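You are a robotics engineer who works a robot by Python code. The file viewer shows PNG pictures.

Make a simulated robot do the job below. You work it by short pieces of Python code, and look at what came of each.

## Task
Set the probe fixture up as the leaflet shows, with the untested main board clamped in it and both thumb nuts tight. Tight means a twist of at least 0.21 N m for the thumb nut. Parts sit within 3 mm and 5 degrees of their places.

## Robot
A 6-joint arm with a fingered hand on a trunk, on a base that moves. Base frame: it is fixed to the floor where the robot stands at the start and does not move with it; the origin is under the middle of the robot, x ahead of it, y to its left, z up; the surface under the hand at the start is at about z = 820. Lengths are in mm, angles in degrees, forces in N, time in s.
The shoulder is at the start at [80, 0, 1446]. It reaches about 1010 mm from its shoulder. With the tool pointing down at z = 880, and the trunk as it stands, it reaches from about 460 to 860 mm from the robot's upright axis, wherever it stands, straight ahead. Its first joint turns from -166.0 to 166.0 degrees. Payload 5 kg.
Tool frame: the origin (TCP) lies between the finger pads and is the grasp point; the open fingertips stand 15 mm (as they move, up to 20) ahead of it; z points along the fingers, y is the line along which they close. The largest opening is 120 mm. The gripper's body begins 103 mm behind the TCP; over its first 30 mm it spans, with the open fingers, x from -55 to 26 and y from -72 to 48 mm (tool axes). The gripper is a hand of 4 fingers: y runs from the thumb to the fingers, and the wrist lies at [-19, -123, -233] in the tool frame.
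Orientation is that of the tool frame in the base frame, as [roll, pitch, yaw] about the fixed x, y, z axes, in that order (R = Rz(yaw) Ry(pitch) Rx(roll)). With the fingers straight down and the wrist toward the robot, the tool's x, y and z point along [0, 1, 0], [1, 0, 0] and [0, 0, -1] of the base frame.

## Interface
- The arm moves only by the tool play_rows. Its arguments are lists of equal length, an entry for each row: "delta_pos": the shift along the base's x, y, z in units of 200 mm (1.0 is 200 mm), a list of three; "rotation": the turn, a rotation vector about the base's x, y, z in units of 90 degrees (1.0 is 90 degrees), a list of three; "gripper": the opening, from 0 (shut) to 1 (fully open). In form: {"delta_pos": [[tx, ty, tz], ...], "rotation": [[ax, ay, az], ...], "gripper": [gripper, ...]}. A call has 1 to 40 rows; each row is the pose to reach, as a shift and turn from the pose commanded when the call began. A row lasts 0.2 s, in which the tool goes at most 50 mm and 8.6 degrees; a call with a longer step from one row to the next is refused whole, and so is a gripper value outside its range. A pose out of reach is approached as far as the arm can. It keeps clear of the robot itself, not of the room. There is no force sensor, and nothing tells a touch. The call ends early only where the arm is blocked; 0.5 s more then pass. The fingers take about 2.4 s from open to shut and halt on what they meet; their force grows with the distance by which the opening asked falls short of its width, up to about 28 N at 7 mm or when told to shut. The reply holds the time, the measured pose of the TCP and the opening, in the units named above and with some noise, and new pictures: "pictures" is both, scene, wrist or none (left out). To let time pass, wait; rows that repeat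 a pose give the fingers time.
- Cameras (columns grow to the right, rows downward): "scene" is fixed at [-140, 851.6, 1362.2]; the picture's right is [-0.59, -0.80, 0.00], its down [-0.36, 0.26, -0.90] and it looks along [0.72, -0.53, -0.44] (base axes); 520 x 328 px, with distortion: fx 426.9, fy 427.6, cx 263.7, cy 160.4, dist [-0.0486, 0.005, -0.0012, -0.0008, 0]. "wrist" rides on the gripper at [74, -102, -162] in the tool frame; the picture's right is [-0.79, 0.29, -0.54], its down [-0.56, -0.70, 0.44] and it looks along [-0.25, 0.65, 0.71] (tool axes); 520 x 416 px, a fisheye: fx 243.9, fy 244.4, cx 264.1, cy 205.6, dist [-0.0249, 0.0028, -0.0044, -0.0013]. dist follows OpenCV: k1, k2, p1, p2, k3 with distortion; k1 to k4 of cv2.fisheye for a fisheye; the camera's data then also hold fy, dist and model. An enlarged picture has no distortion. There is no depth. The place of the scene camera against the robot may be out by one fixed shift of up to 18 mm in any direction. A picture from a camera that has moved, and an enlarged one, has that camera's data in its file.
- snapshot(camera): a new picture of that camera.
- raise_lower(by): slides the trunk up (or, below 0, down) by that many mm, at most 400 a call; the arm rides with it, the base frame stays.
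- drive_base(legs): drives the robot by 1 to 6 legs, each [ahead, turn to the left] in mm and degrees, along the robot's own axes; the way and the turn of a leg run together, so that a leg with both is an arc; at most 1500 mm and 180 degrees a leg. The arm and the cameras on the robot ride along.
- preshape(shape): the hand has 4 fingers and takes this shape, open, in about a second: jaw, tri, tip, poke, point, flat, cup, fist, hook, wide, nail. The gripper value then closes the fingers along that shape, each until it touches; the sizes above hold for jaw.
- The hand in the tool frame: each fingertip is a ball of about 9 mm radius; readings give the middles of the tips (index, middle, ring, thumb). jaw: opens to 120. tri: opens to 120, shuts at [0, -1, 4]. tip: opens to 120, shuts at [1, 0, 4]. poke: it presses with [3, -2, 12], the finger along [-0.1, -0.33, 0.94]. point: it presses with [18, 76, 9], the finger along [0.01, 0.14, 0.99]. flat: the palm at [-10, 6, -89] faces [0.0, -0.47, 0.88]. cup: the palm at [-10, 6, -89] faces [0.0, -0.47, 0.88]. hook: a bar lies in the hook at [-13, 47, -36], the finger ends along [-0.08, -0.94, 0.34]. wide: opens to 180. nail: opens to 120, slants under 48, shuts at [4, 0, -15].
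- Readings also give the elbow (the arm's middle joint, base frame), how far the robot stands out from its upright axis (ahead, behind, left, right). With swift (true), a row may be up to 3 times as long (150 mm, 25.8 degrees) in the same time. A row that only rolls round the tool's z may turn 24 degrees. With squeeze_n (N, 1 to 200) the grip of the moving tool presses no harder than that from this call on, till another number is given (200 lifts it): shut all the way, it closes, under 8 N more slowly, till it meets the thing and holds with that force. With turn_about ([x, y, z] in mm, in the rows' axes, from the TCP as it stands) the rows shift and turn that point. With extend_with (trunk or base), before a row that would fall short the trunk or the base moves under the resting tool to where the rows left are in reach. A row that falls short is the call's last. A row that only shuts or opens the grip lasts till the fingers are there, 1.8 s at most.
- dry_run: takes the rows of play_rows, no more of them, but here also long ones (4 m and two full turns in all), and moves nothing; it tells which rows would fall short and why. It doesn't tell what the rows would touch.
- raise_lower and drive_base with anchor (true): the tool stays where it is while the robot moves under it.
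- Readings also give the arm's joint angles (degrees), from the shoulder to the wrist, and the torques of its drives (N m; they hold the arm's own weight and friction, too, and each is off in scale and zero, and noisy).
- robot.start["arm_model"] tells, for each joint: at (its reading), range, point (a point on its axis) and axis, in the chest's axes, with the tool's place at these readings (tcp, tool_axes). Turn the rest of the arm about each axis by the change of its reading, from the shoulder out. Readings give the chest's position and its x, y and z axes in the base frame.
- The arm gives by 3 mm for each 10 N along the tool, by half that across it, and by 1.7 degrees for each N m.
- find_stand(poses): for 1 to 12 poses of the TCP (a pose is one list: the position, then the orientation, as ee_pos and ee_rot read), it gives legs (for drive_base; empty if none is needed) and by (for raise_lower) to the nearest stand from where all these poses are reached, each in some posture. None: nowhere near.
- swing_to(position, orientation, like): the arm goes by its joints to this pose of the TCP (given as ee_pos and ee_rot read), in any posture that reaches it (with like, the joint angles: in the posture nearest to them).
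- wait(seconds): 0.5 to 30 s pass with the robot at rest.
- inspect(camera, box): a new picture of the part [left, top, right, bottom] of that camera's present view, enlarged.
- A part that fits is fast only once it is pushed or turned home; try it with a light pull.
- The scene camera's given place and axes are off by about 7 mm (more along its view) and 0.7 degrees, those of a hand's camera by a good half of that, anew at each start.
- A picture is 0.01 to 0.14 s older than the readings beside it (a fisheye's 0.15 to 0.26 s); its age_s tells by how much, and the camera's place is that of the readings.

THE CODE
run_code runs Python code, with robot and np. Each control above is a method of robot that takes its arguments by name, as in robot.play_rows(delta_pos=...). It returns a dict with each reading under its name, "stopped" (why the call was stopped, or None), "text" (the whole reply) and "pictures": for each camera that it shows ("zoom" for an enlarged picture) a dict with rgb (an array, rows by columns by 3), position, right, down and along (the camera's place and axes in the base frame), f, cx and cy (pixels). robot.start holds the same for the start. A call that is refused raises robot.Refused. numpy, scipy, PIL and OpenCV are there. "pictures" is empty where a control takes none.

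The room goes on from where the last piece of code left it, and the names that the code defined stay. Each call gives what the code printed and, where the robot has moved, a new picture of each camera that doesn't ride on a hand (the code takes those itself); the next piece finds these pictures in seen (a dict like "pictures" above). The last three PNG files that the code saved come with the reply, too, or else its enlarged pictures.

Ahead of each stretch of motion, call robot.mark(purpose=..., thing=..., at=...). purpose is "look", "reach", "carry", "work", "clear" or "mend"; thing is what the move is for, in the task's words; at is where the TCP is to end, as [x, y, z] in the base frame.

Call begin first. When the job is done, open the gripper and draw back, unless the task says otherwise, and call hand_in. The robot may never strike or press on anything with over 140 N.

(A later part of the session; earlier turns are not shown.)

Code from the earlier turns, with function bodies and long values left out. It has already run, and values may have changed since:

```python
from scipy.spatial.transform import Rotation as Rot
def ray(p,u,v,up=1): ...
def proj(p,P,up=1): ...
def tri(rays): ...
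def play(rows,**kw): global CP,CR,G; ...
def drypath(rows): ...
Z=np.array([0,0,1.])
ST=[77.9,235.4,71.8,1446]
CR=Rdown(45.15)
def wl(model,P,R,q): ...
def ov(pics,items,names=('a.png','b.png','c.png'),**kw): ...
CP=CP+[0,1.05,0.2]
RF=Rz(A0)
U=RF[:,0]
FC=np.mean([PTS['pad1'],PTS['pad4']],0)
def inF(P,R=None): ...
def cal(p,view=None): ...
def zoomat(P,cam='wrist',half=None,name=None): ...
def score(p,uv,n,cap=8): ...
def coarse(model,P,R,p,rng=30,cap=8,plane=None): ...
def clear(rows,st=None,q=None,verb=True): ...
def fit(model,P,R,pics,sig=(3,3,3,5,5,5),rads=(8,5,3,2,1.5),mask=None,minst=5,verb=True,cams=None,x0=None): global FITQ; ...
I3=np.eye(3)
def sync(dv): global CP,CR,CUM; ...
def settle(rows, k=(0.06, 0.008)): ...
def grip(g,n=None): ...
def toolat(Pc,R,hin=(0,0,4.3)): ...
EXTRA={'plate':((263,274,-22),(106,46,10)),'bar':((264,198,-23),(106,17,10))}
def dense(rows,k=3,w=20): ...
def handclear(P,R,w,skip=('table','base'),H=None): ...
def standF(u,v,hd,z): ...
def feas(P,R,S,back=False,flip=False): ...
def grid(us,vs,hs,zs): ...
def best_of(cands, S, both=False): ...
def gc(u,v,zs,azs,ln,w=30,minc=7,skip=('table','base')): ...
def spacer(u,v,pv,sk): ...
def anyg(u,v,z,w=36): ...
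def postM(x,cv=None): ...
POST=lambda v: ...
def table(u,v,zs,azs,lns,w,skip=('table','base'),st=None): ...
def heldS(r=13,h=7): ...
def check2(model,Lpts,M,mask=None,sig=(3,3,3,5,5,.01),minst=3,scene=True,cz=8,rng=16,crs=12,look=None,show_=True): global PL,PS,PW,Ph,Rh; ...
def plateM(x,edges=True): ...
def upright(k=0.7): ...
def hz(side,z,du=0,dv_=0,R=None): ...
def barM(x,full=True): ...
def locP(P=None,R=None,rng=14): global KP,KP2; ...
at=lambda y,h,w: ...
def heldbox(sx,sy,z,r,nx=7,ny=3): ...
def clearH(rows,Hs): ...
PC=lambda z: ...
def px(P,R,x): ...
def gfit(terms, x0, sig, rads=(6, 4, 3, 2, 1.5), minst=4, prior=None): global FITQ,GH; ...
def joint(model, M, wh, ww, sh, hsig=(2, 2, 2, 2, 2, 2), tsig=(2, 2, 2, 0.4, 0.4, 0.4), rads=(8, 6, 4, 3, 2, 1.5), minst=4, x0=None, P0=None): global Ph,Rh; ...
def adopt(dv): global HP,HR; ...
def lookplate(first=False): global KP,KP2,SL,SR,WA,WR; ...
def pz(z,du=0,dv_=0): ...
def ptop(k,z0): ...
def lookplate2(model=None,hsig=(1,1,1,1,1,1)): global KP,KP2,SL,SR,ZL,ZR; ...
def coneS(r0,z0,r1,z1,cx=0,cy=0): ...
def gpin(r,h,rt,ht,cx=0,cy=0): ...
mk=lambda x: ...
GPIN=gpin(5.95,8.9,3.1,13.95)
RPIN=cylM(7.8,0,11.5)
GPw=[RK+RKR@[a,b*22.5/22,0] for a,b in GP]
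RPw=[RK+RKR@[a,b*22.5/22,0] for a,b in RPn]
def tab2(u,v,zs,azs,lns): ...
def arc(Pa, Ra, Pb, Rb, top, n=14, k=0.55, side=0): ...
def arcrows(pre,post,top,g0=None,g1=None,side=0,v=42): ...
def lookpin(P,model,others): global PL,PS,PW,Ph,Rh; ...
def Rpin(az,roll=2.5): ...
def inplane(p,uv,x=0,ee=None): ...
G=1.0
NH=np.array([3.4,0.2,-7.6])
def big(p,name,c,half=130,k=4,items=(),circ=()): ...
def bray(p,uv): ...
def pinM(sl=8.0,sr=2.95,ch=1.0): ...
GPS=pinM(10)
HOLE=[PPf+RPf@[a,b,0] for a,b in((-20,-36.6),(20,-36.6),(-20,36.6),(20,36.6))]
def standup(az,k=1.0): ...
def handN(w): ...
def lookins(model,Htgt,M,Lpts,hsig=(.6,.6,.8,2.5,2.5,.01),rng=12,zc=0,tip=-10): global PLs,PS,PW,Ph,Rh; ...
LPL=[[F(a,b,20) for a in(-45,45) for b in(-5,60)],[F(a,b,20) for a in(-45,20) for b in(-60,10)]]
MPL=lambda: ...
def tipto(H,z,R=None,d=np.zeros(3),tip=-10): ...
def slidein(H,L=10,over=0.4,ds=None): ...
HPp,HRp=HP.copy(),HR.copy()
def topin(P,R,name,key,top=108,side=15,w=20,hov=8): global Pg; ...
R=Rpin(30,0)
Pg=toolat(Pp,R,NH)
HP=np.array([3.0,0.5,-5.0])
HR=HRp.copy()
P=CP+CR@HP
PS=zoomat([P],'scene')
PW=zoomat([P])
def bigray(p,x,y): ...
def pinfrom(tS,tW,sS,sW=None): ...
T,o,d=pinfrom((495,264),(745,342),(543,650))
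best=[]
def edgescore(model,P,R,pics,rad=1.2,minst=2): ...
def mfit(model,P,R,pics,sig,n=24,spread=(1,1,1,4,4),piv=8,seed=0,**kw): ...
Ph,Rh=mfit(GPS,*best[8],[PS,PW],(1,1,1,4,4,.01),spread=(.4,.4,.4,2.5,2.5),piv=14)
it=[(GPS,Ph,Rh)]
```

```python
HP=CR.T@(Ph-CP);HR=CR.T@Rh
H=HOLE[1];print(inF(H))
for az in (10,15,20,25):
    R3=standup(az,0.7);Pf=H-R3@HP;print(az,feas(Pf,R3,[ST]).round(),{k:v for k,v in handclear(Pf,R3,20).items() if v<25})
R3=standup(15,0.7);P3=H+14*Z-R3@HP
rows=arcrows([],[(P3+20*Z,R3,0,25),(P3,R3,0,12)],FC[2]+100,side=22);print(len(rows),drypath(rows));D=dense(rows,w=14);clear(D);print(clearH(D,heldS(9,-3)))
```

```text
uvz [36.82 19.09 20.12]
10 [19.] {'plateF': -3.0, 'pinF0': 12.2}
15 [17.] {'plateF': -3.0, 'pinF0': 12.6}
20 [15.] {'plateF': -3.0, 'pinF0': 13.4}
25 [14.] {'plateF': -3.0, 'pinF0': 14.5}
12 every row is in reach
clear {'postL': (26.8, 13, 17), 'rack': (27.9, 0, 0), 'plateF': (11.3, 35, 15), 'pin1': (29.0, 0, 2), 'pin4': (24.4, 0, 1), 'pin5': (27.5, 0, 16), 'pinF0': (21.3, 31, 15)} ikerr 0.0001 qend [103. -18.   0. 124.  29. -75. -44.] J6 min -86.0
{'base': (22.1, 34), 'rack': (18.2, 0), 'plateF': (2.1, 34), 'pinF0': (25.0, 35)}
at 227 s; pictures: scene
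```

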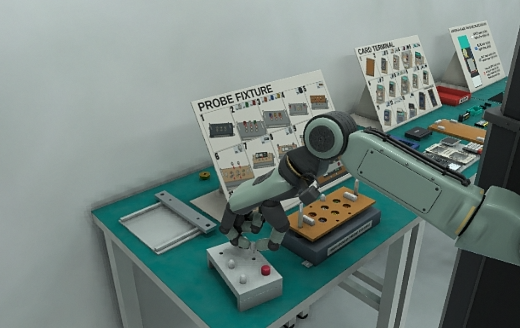

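```python
play(rows)
dv=lookins(GPS,H,MPL(),LPL)
```

```text
t 229.4 stop None pos [453.6, 284.2, 880.6] err [ 1.28  0.25 -0.14] rerr [0.06 0.16 0.07] w 9.0
  q [103.1, -17.3, 0.0, 123.9, 29.0, -75.0, -43.7] tq [-2.15, 6.14, 0.75, 11.0, 1.05, 0.93, 0.15] chest [79.1, 235.5, 1440.6] tips [[5.2, 14.6, -14.9], [-10.3, -4.5, -63.7], [-33.0, -7.1, -72.9], [3.1, -13.2, -17.6]]
tool true-cmd [ 1.94 -0.69 -0.39 -0.08  0.18  0.01] sd [0.04 0.04 0.06 0.05 0.07 0.03] n [721, 613, 120] inl 0.98
by hand pose: tip [ 1.43 -0.98  3.62] axis [2.6 0.6]
fit d [ 0.04  0.38 -0.52  1.71 -0.59 -0.  ] sd [0.39 0.09 0.37 0.62 1.56 0.01] n [52, 58] inl 0.74
seen: tip [ 1.64 -0.32  3.09] base [ 1.96 -0.5  13.08] axis [ 1.8 -1. ]
at 229 s; pictures: scene, a.png, b.png
```

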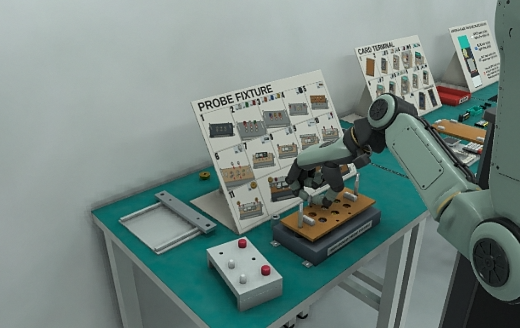

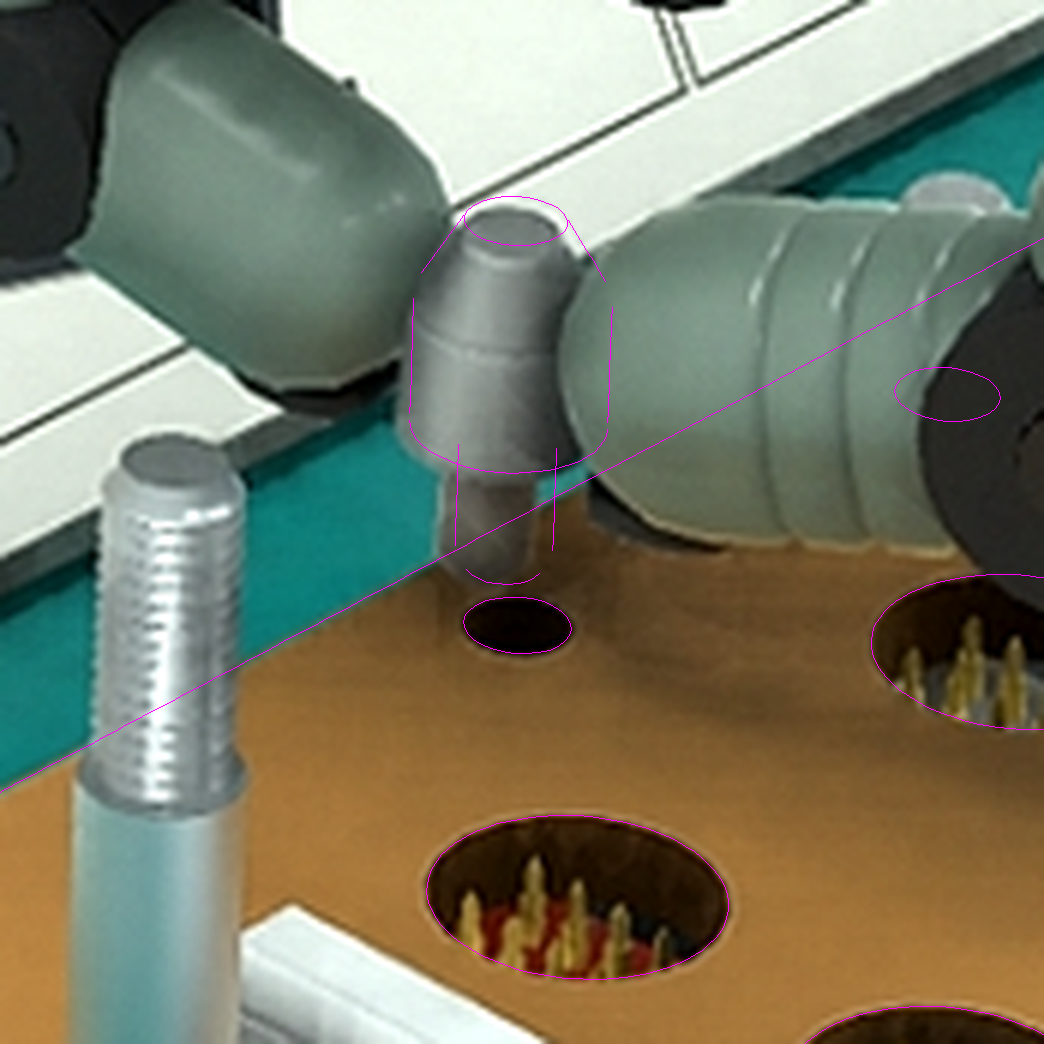

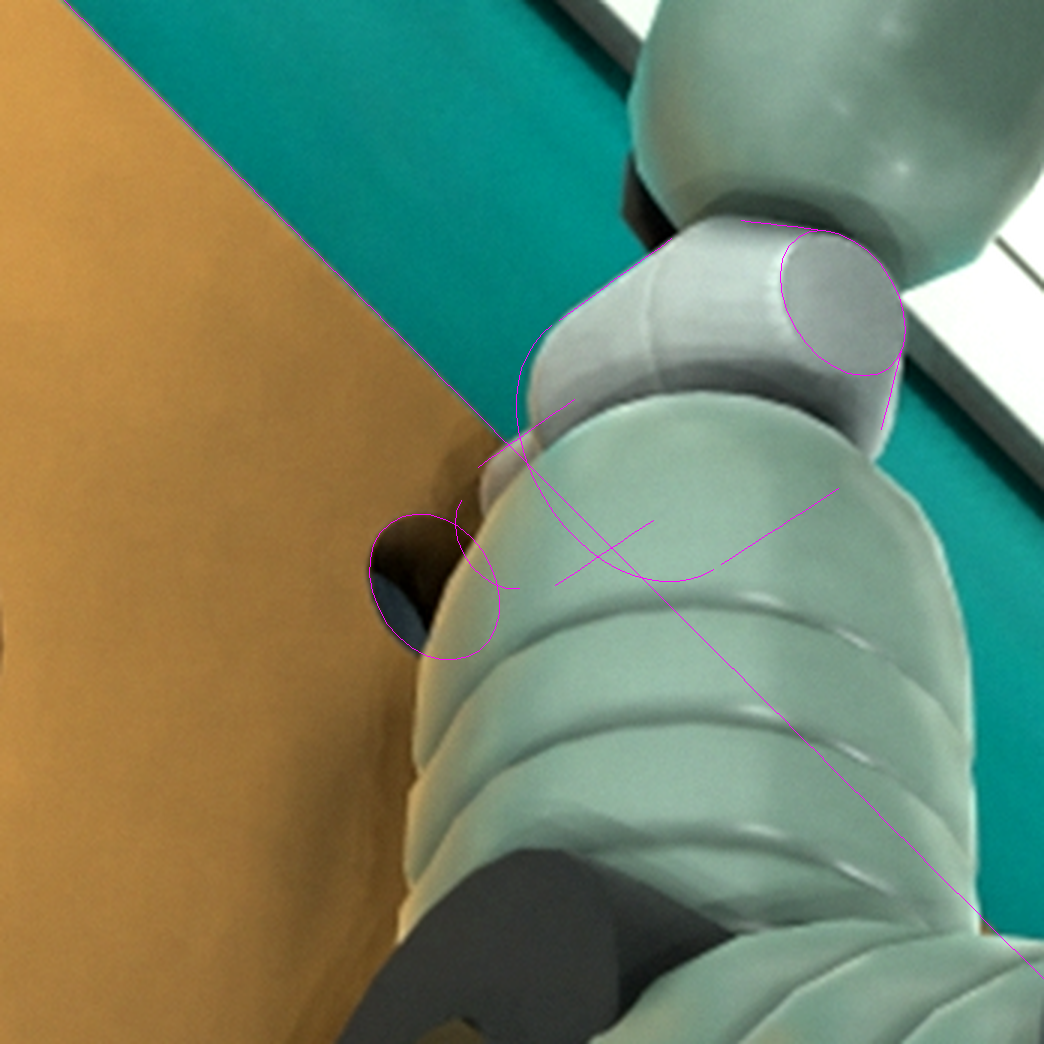

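```python
def refit(model,Htgt,tip=-10,spread=(.6,.6,.6,3,3),piv=8,zc=0,sig=(1,1,1,4,4,.01)):
    global Ph,Rh
    Ph,Rh=mfit(model,Ph,Rh,[PS,PW],sig,spread=spread,piv=piv)
    print('seen: tip',(RF.T@(Ph+Rh@[0,0,tip]-Htgt)).round(2),'base',(RF.T@(Ph-Htgt)).round(2),'axis',(RF.T@Rh[:,2]*57.3)[:2].round(1))
    c=(Ph+Htgt)/2+zc*Z;it=[(model,Ph,Rh),(MPL(),np.zeros(3),I3)];big(PS,'a.png',c,87,6,it);big(PW,'b.png',c,174,3,it)
refit(GPS,H)
```

```text
650.78 [ 2.4   2.55 -6.1 ] [ -1.5   6.1 -57. ]
641.06 [ 2.16  2.92 -6.14] [ -0.6   4.2 -57.1]
631.54 [ 2.07  3.05 -6.04] [  0.1   3.8 -57.2]
620.89 [ 2.24  2.79 -6.22] [ -0.6   4.6 -57.1]
seen: tip [ 2.97 -0.53  2.15] base [ 3.1  -0.72 12.14] axis [ 0.7 -1.1]
at 229 s; pictures: a.png, b.png
```

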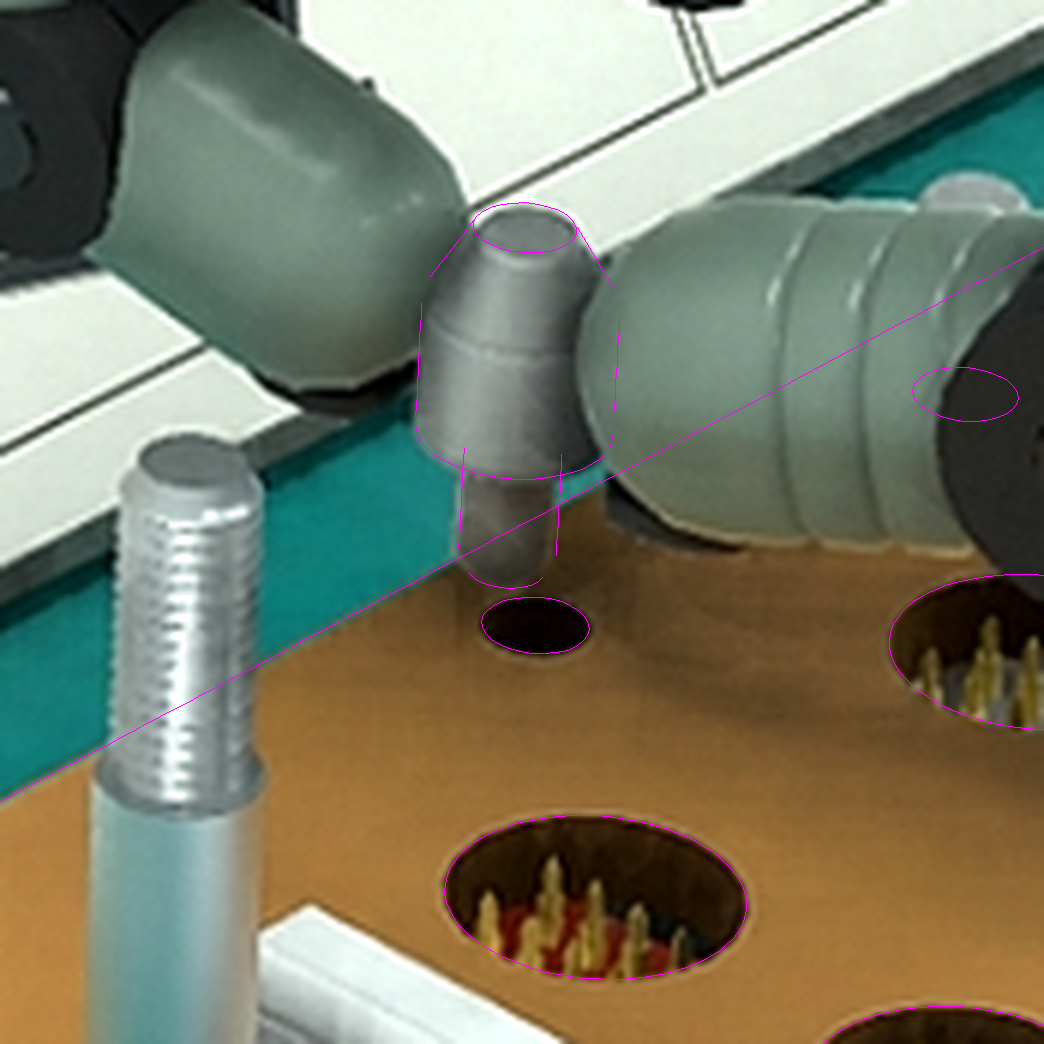

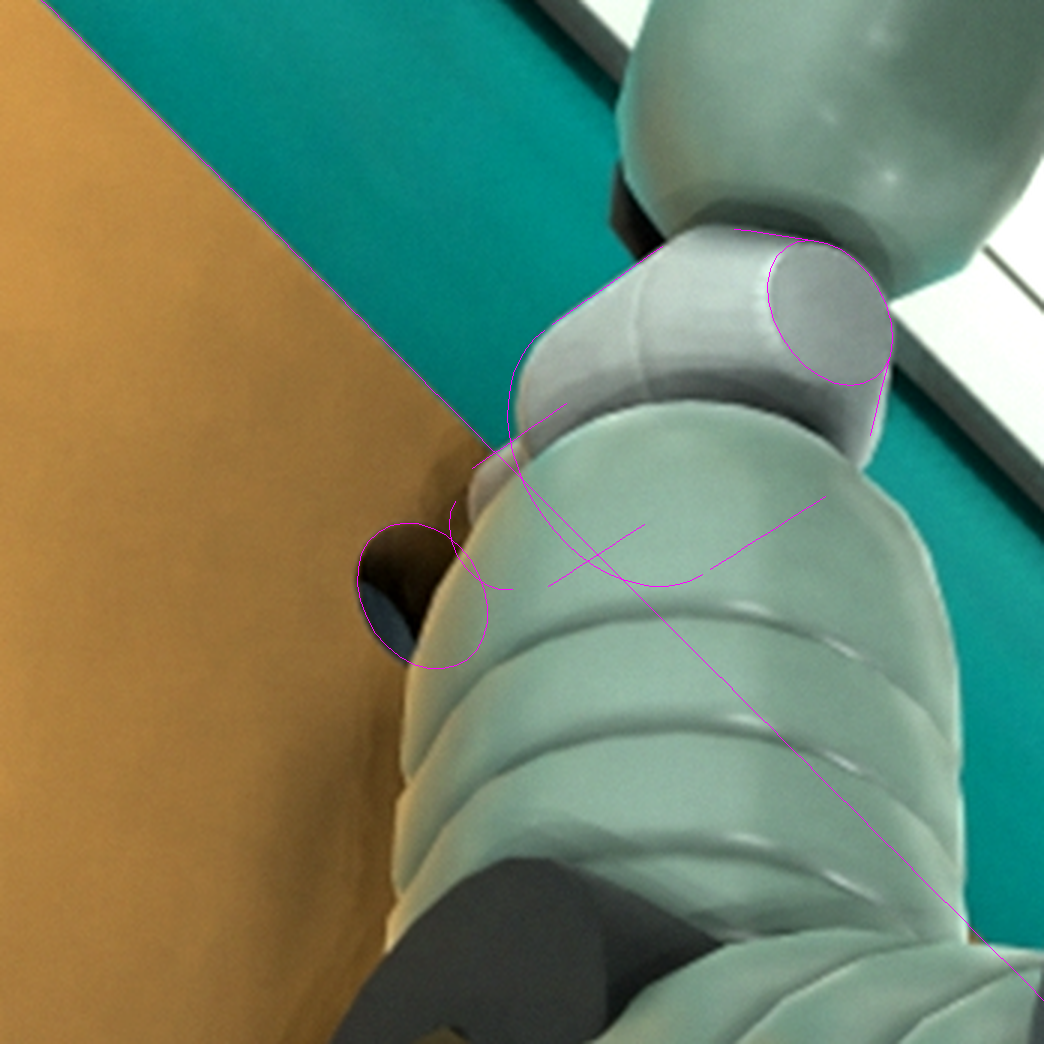

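```python
adopt(dv);play(settle([tipto(H,0.9,d=0.3*U),tipto(H,0.4,d=0.3*U)]))
dv=lookins(GPS,H,MPL(),LPL);refit(GPS,H)
```

```text
t 230.3 stop None pos [450.6, 284.5, 877.6] err [-0.95  0.99 -1.  ] rerr [ 0.14 -0.02  0.06] w 9.0
  q [103.1, -17.8, 0.0, 123.9, 29.1, -74.7, -43.9] tq [-1.69, 6.27, 0.77, 11.07, 1.11, 0.8, 0.16] chest [79.1, 235.5, 1440.6] tips [[5.2, 14.6, -14.9], [-10.3, -4.5, -63.7], [-33.0, -7.1, -72.9], [3.1, -13.2, -17.6]]
tool true-cmd [-0.04  0.6  -0.92 -0.02 -0.03 -0.02] sd [0.04 0.04 0.06 0.05 0.06 0.03] n [707, 606, 121] inl 0.98
by hand pose: tip [ 0.32  0.6  -0.52] axis [ 0.7 -1.1]
fit d [ 0.16 -0.15  0.55 -0.41 -1.6   0.  ] sd [0.23 0.07 0.23 0.41 0.86 0.01] n [71, 70] inl 0.95
seen: tip [0.74 0.33 0.03] base [ 0.59  0.24 10.03] axis [-0.8 -0.5]
667.36 [ 4.1   1.33 -6.34] [ -0.1   3.6 -57.2]
663.61 [ 4.06  1.47 -6.3 ] [ -0.1   3.  -57.2]
657.07 [ 4.16  1.15 -6.38] [ -0.5   4.5 -57.1]
654.82 [ 4.14  1.25 -6.39] [ -0.3   3.9 -57.2]
seen: tip [1.   0.32 0.12] base [ 0.67  0.25 10.12] axis [-1.9 -0.4]
at 230 s; pictures: scene, a.png, b.png
```

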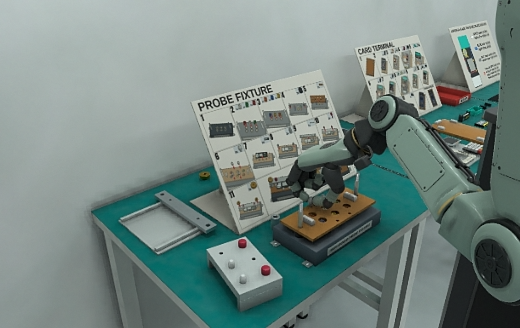

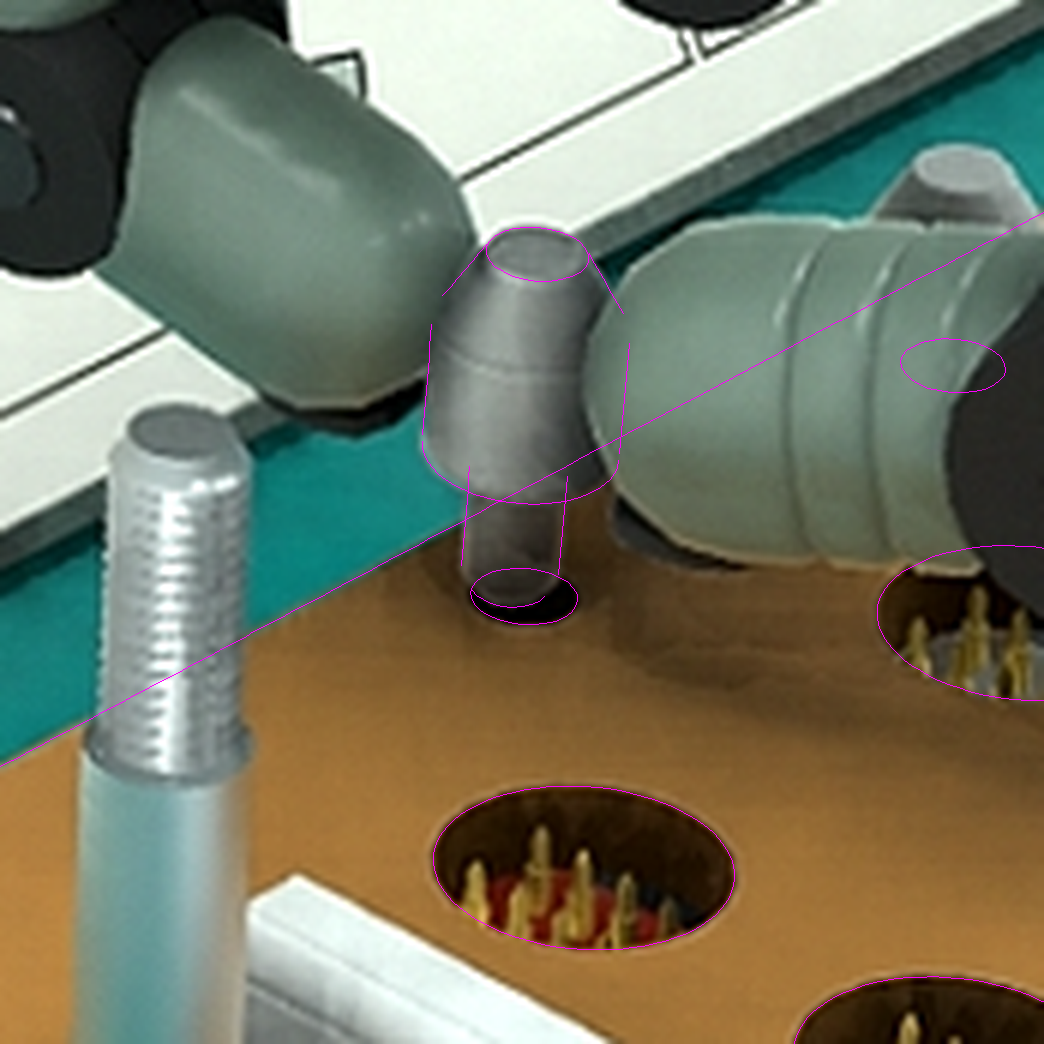

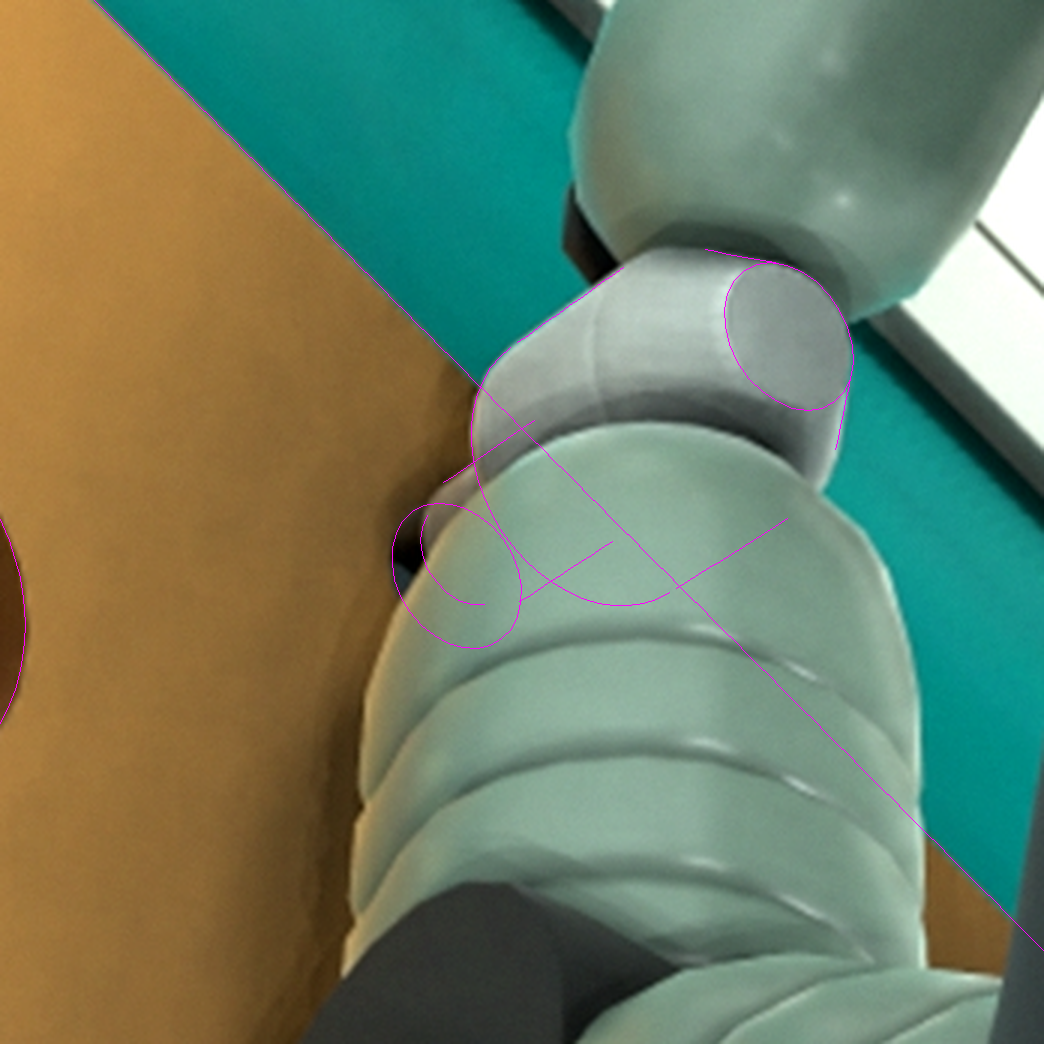

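```python
adopt(dv);play([tipto(H,0.1)]+slidein(H,over=-0.3))
dv=lookins(GPIN,H,MPL(),LPL,hsig=(1,1,2,3,3,.01),zc=5,tip=0)
```

```text
t 232.0 stop None pos [449.1, 284.0, 870.0] err [-1.76  0.21  2.14] rerr [0.16 0.01 0.08] w 9.1
  q [103.4, -18.0, 0.0, 122.5, 29.5, -73.4, -45.0] tq [-1.77, 5.58, 0.95, 11.07, 0.96, 0.74, 0.16] chest [79.0, 235.5, 1440.6] tips [[5.2, 14.6, -14.9], [-10.3, -4.5, -63.7], [-33.0, -7.1, -72.9], [3.1, -13.2, -17.6]]
tool true-cmd [ 0.09 -0.63  0.71  0.02 -0.12 -0.01] sd [0.06 0.04 0.06 0.05 0.06 0.03] n [695, 577, 119] inl 0.98
by hand pose: tip [-0.   -0.64  1.01] axis [-2.  -0.4]
fit d [0.   0.18 0.05 1.02 0.08 0.  ] sd [0.26 0.1  0.24 0.59 1.13 0.01] n [62, 54] inl 0.93
seen: tip [ 0.02 -0.47  1.06] base [ 0.02 -0.47  1.06] axis [-2.  -1.4]
at 232 s; pictures: scene, a.png, b.png
```

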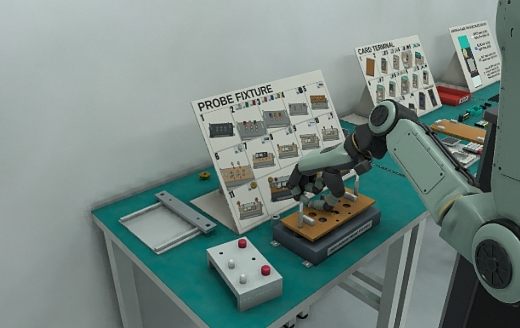

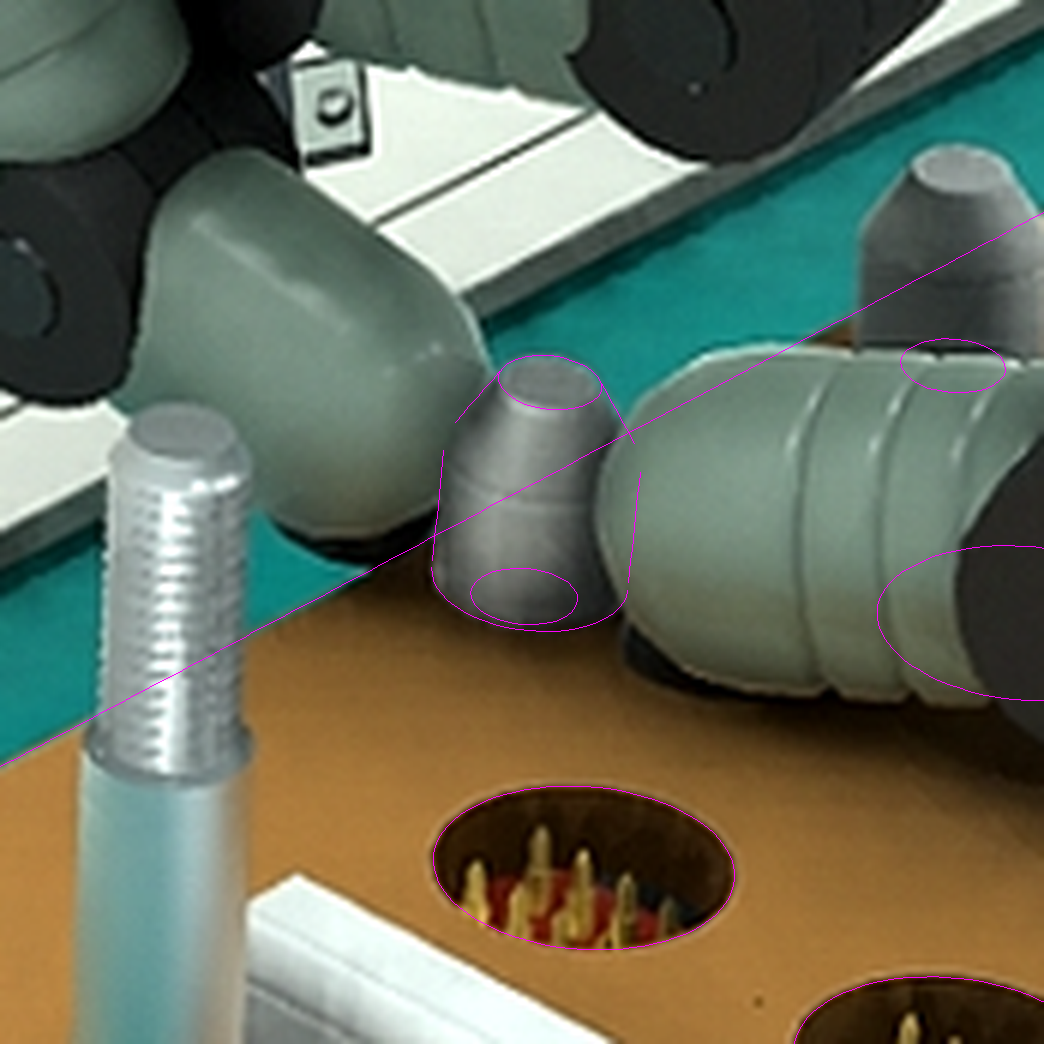

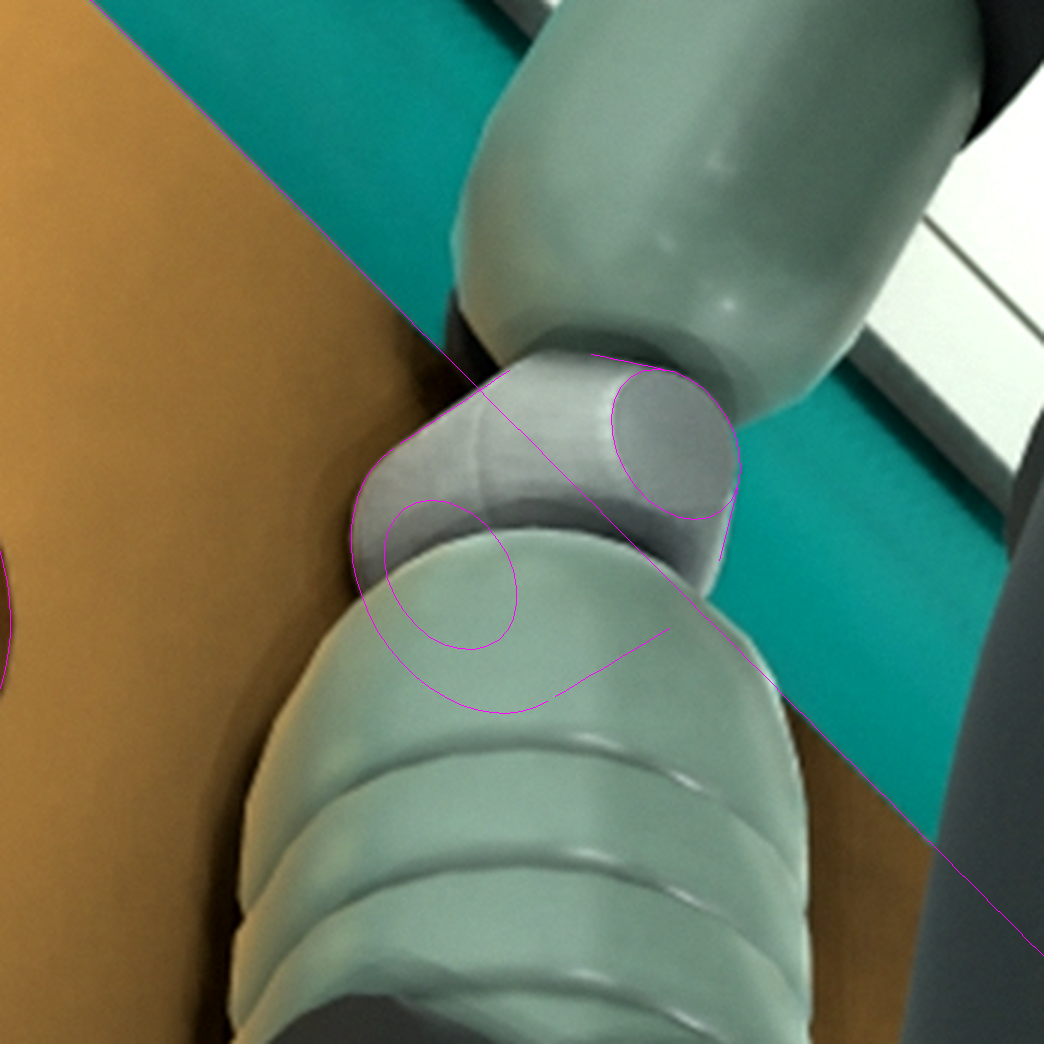

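```python
sync(dv);print(EXTRA['pinF0'],[inF(p) for p in GPw])
EXTRA['pinF1']=((36.8,19.1,27),EXTRA['pinF0'][1])
sv=EXTRA.pop('pin1')
for az in (40,45,50,55,60):
    R=Rpin(az,0);Pg=toolat(GPw[1],R,NH);print(az,feas(Pg,R,[ST]).round(),{k:v for k,v in handclear(Pg,R,20).items() if v<25})
EXTRA['pin1']=sv
```

```text
((np.float64(36.72808845856259), np.float64(-20.91031014863416), np.float64(27.119743131424343)), (6, 6, 7)) ['uvz [ 55.29 249.57   6.79]', 'uvz [ 11.42 259.59   6.79]', 'uvz [-32.45 269.62   6.79]', 'uvz [  1.4  215.73   6.79]']
40 [6.] {'rack': -1.6, 'pin2': 17.1, 'pin4': 20.4, 'pin5': 1.1}
45 [27.] {'rack': -1.6, 'pin2': 19.4, 'pin4': 22.1, 'pin5': 3.5}
50 [28.] {'rack': -1.6, 'pin2': 21.6, 'pin4': 24.1, 'pin5': 6.3}
55 [29.] {'rack': -1.6, 'pin2': 23.7, 'pin5': 9.4}
60 [30.] {'rack': -1.6, 'pin5': 12.8}
at 232 s; pictures: none, as the robot has not moved
```

```python
R=Rpin(52,0)
if topin(GPw[1],R,'grey locating pin','pin1',top=92,side=35):
    dv=lookpin(GPw[1],GPIN,[(GPIN,GPw[2]),(RPIN,RPw[0]),(RPIN,RPw[1])])
    p=zoomat([HOLE[0],HOLE[1]],'scene');ov([p],[(GPIN,HOLE[0],I3),(GPIN,HOLE[1],I3)],names=['c.png'])
```

```text
t 233.5 stop None pos [449.0, 284.1, 870.3] err [-1.95  0.94  1.73] rerr [0.14 0.13 0.08] w 20.9
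  q [103.4, -18.0, 0.0, 122.6, 29.4, -73.5, -44.9] tq [-1.81, 6.11, 0.88, 10.54, 0.79, 0.58, 0.14] chest [78.9, 235.6, 1440.6] tips [[3.7, 19.6, -15.3], [-10.3, -4.5, -63.7], [-33.0, -7.1, -72.9], [2.9, -19.9, -17.0]]
14 every row is in reach
clear {'postL': (21.1, 7, 18), 'rack': (-1.6, 36, 0), 'plateF': (29.0, 0, 15), 'pin2': (22.5, 36, 16), 'pin4': (24.9, 36, 54), 'pin5': (7.5, 36, 19), 'pinF1': (16.5, 0, 15)} ikerr 0.0001 qend [ 60. -14.   0. 119.  23. -75. -38.] J6 min -88.0
t 236.7 stop None pos [402.1, 521.7, 861.2] err [-1.03 -0.29 -0.78] rerr [ 0.33  0.15 -0.14] w 21.4
  q [60.4, -13.8, 0.0, 120.3, 22.7, -76.9, -37.4] tq [-1.55, 8.63, 0.55, 11.36, 0.95, 0.76, 0.17] chest [79.0, 235.6, 1440.6] tips [[3.2, 20.1, -15.0], [-11.4, -4.7, -56.6], [-32.7, -7.9, -65.5], [2.9, -19.9, -17.0]]
tool true-cmd [-1.82  0.17  1.62  0.31  0.    0.01] sd [0.1  0.05 0.16 0.2  0.2  0.06] n [428, 83] inl 0.91
fit d [ 0.04  0.03  0.06 -0.    0.   -0.  ] sd [0.12 0.07 0.14 0.01 0.01 0.01] n [57, 57] inl 0.96
uvz [ 11.46 259.63   6.85] [0.04 0.03 0.06]
at 237 s; pictures: scene, a.png, b.png, c.png
```

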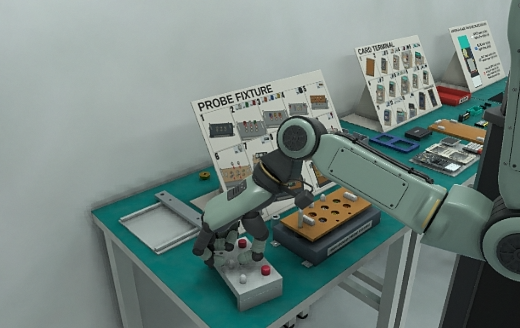

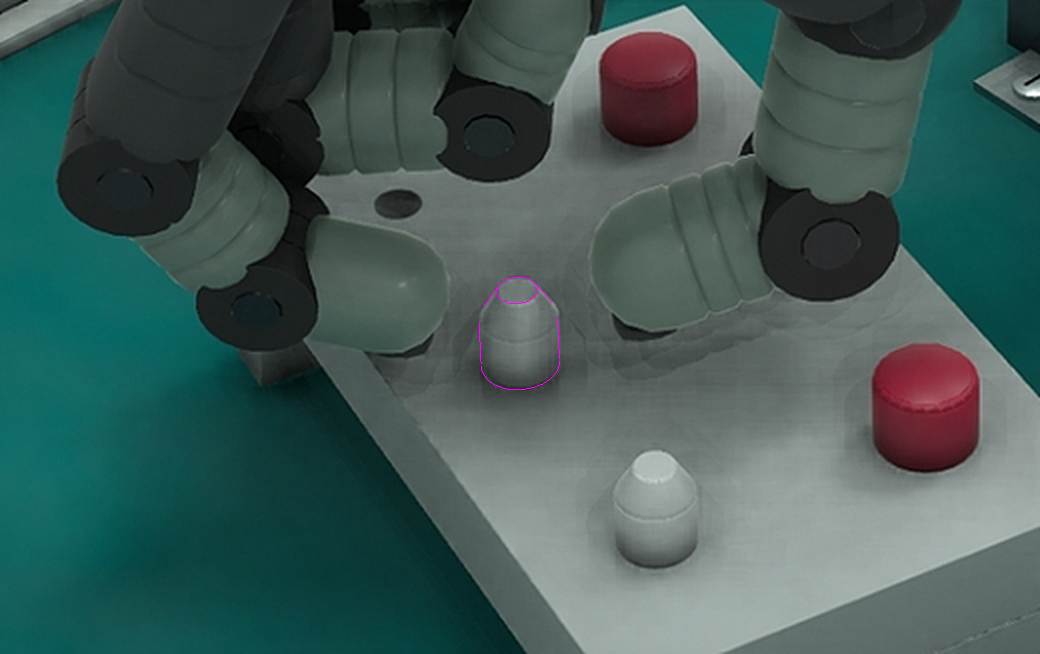

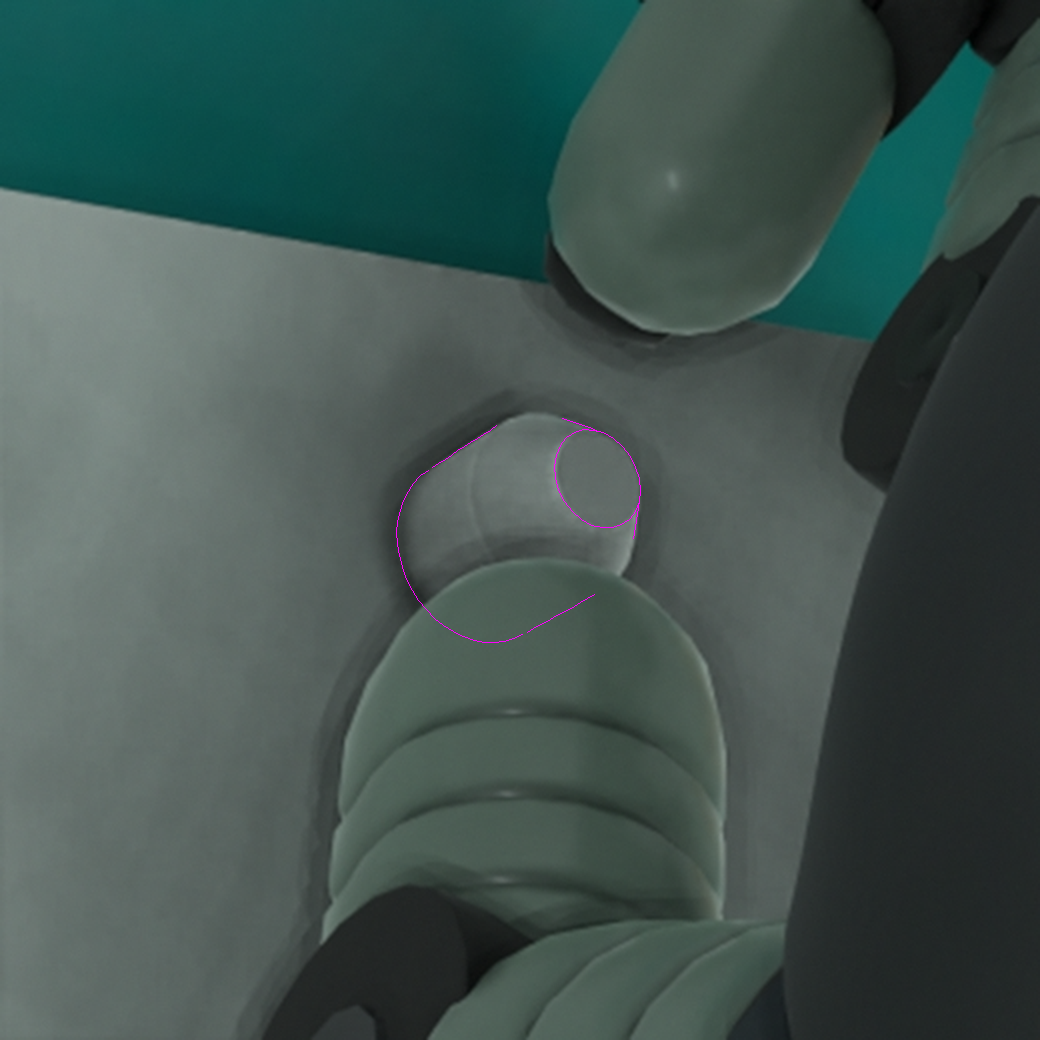

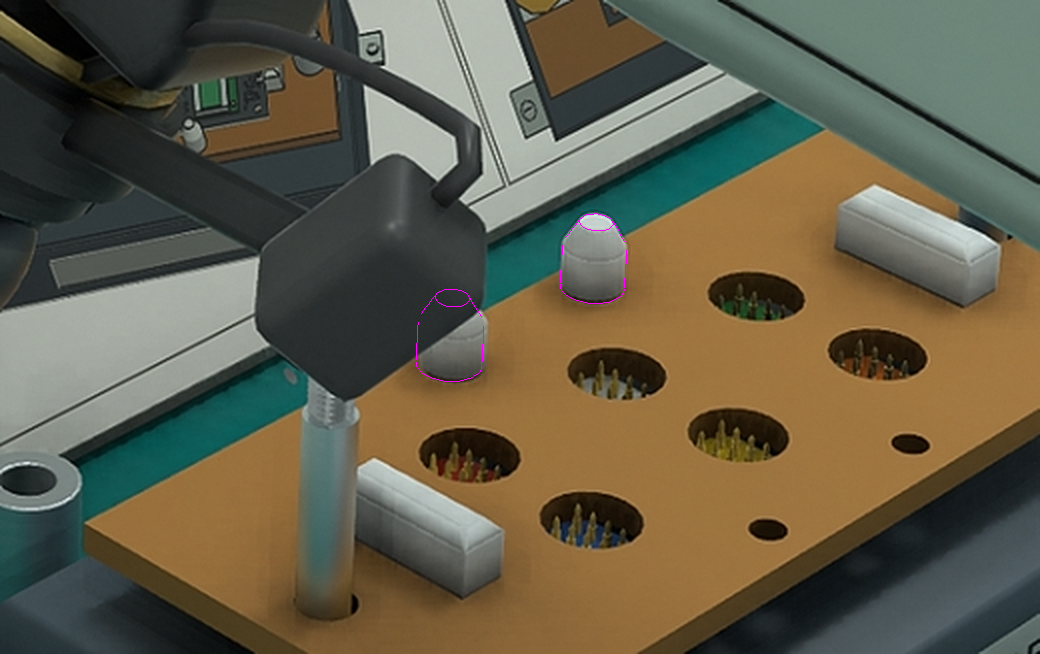

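```python
def pickpin(P,R,Ht,name='grey locating pin',model=GPS,lift=(3,10,18,24),n=5,nh=NH):
    global Pg,HP,HR,PS,PW,Ph,Rh
    sync(dv);Pp=np.r_[Ph[:2],P[2]];Pg=toolat(Pp,R,nh)
    play([(Pg+2.5*Z,R,G),(Pg+0.4*Z,R,G),(Pg,R,G)]);r=grip(0,n)
    if not 8<r['gripper_width']<18: print('odd width');return
    robot.mark(purpose='carry',thing=name,at=[float(x) for x in Ht])
    play(settle([(Pg+d*Z,R,0) for d in lift]))
    P=CP+CR@(np.array(nh)+[0.3,0.3,0.5]);PS=zoomat([P],'scene');PW=zoomat([P])
    Ph,Rh=mfit(model,P,I3,[PS,PW],(1.5,1.5,1.5,5,5,.01),n=60,spread=(1,1,1.3,5,5))
    Ph,Rh=mfit(model,Ph,Rh,[PS,PW],(1,1,1,4,4,.01),n=20,spread=(.4,.4,.4,2,2))
    it=[(model,Ph,Rh)];big(PS,'a.png',P,87,6,it);big(PW,'b.png',P,174,3,it)
pickpin(GPw[1],R,HOLE[2])
```

```text
t 237.6 stop None pos [404.8, 522.1, 853.8] err [ 1.63  0.07 -0.18] rerr [-0.02 -0.22 -0.04] w 20.9
  q [60.1, -13.8, 0.0, 118.8, 22.5, -75.3, -38.0] tq [-1.48, 7.07, 0.82, 10.25, 0.35, 0.61, 0.05] chest [76.8, 235.5, 1439.9] tips [[3.5, 19.1, -14.8], [-11.4, -4.7, -56.6], [-32.7, -7.9, -65.5], [2.9, -19.9, -17.0]]
t 239.1 stop None pos [405.2, 522.1, 853.9] err [ 2.03  0.07 -0.08] rerr [-0.02 -0.22 -0.04] w 8.7
  q [60.1, -13.8, 0.0, 118.8, 22.4, -75.3, -38.0] tq [-1.52, 6.41, 0.69, 9.77, 0.41, 0.16, 0.07] chest [77.1, 235.5, 1439.9] tips [[5.1, 12.3, -14.9], [-10.6, -4.3, -63.0], [-33.5, -8.3, -71.7], [2.9, -15.2, -17.0]]
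t 240.5 stop None pos [403.6, 522.2, 876.3] err [ 0.43  0.17 -1.68] rerr [-0.11 -0.17 -0.04] w 6.7
  q [60.2, -13.3, 0.0, 122.3, 22.0, -79.1, -36.5] tq [-1.69, 8.89, 0.77, 10.83, 0.97, 0.8, 0.17] chest [77.3, 235.5, 1439.9] tips [[5.5, 12.1, -13.6], [-11.3, -2.8, -64.2], [-33.4, -6.9, -72.9], [2.6, -14.4, -15.7]]
643.68 [ 3.46 -1.43 -6.17] [ -1.6   6.4 -56.9]
640.02 [ 3.4  -1.34 -6.12] [ -1.4   6.1 -57. ]
634.15 [ 3.34 -1.28 -6.16] [ -1.1   5.7 -57. ]
547.22 [ 4.18 -1.52 -6.32] [  1.2   3.5 -57.2]
648.73 [ 3.44 -1.51 -5.76] [ -0.2   4.7 -57.1]
648.02 [ 3.33 -1.26 -6.27] [ -0.8   5.3 -57. ]
646.51 [ 3.47 -1.42 -6.14] [ -1.8   6.4 -56.9]
645.0 [ 3.49 -1.43 -6.12] [ -1.9   6.5 -56.9]
at 241 s; pictures: scene, a.png, b.png
```

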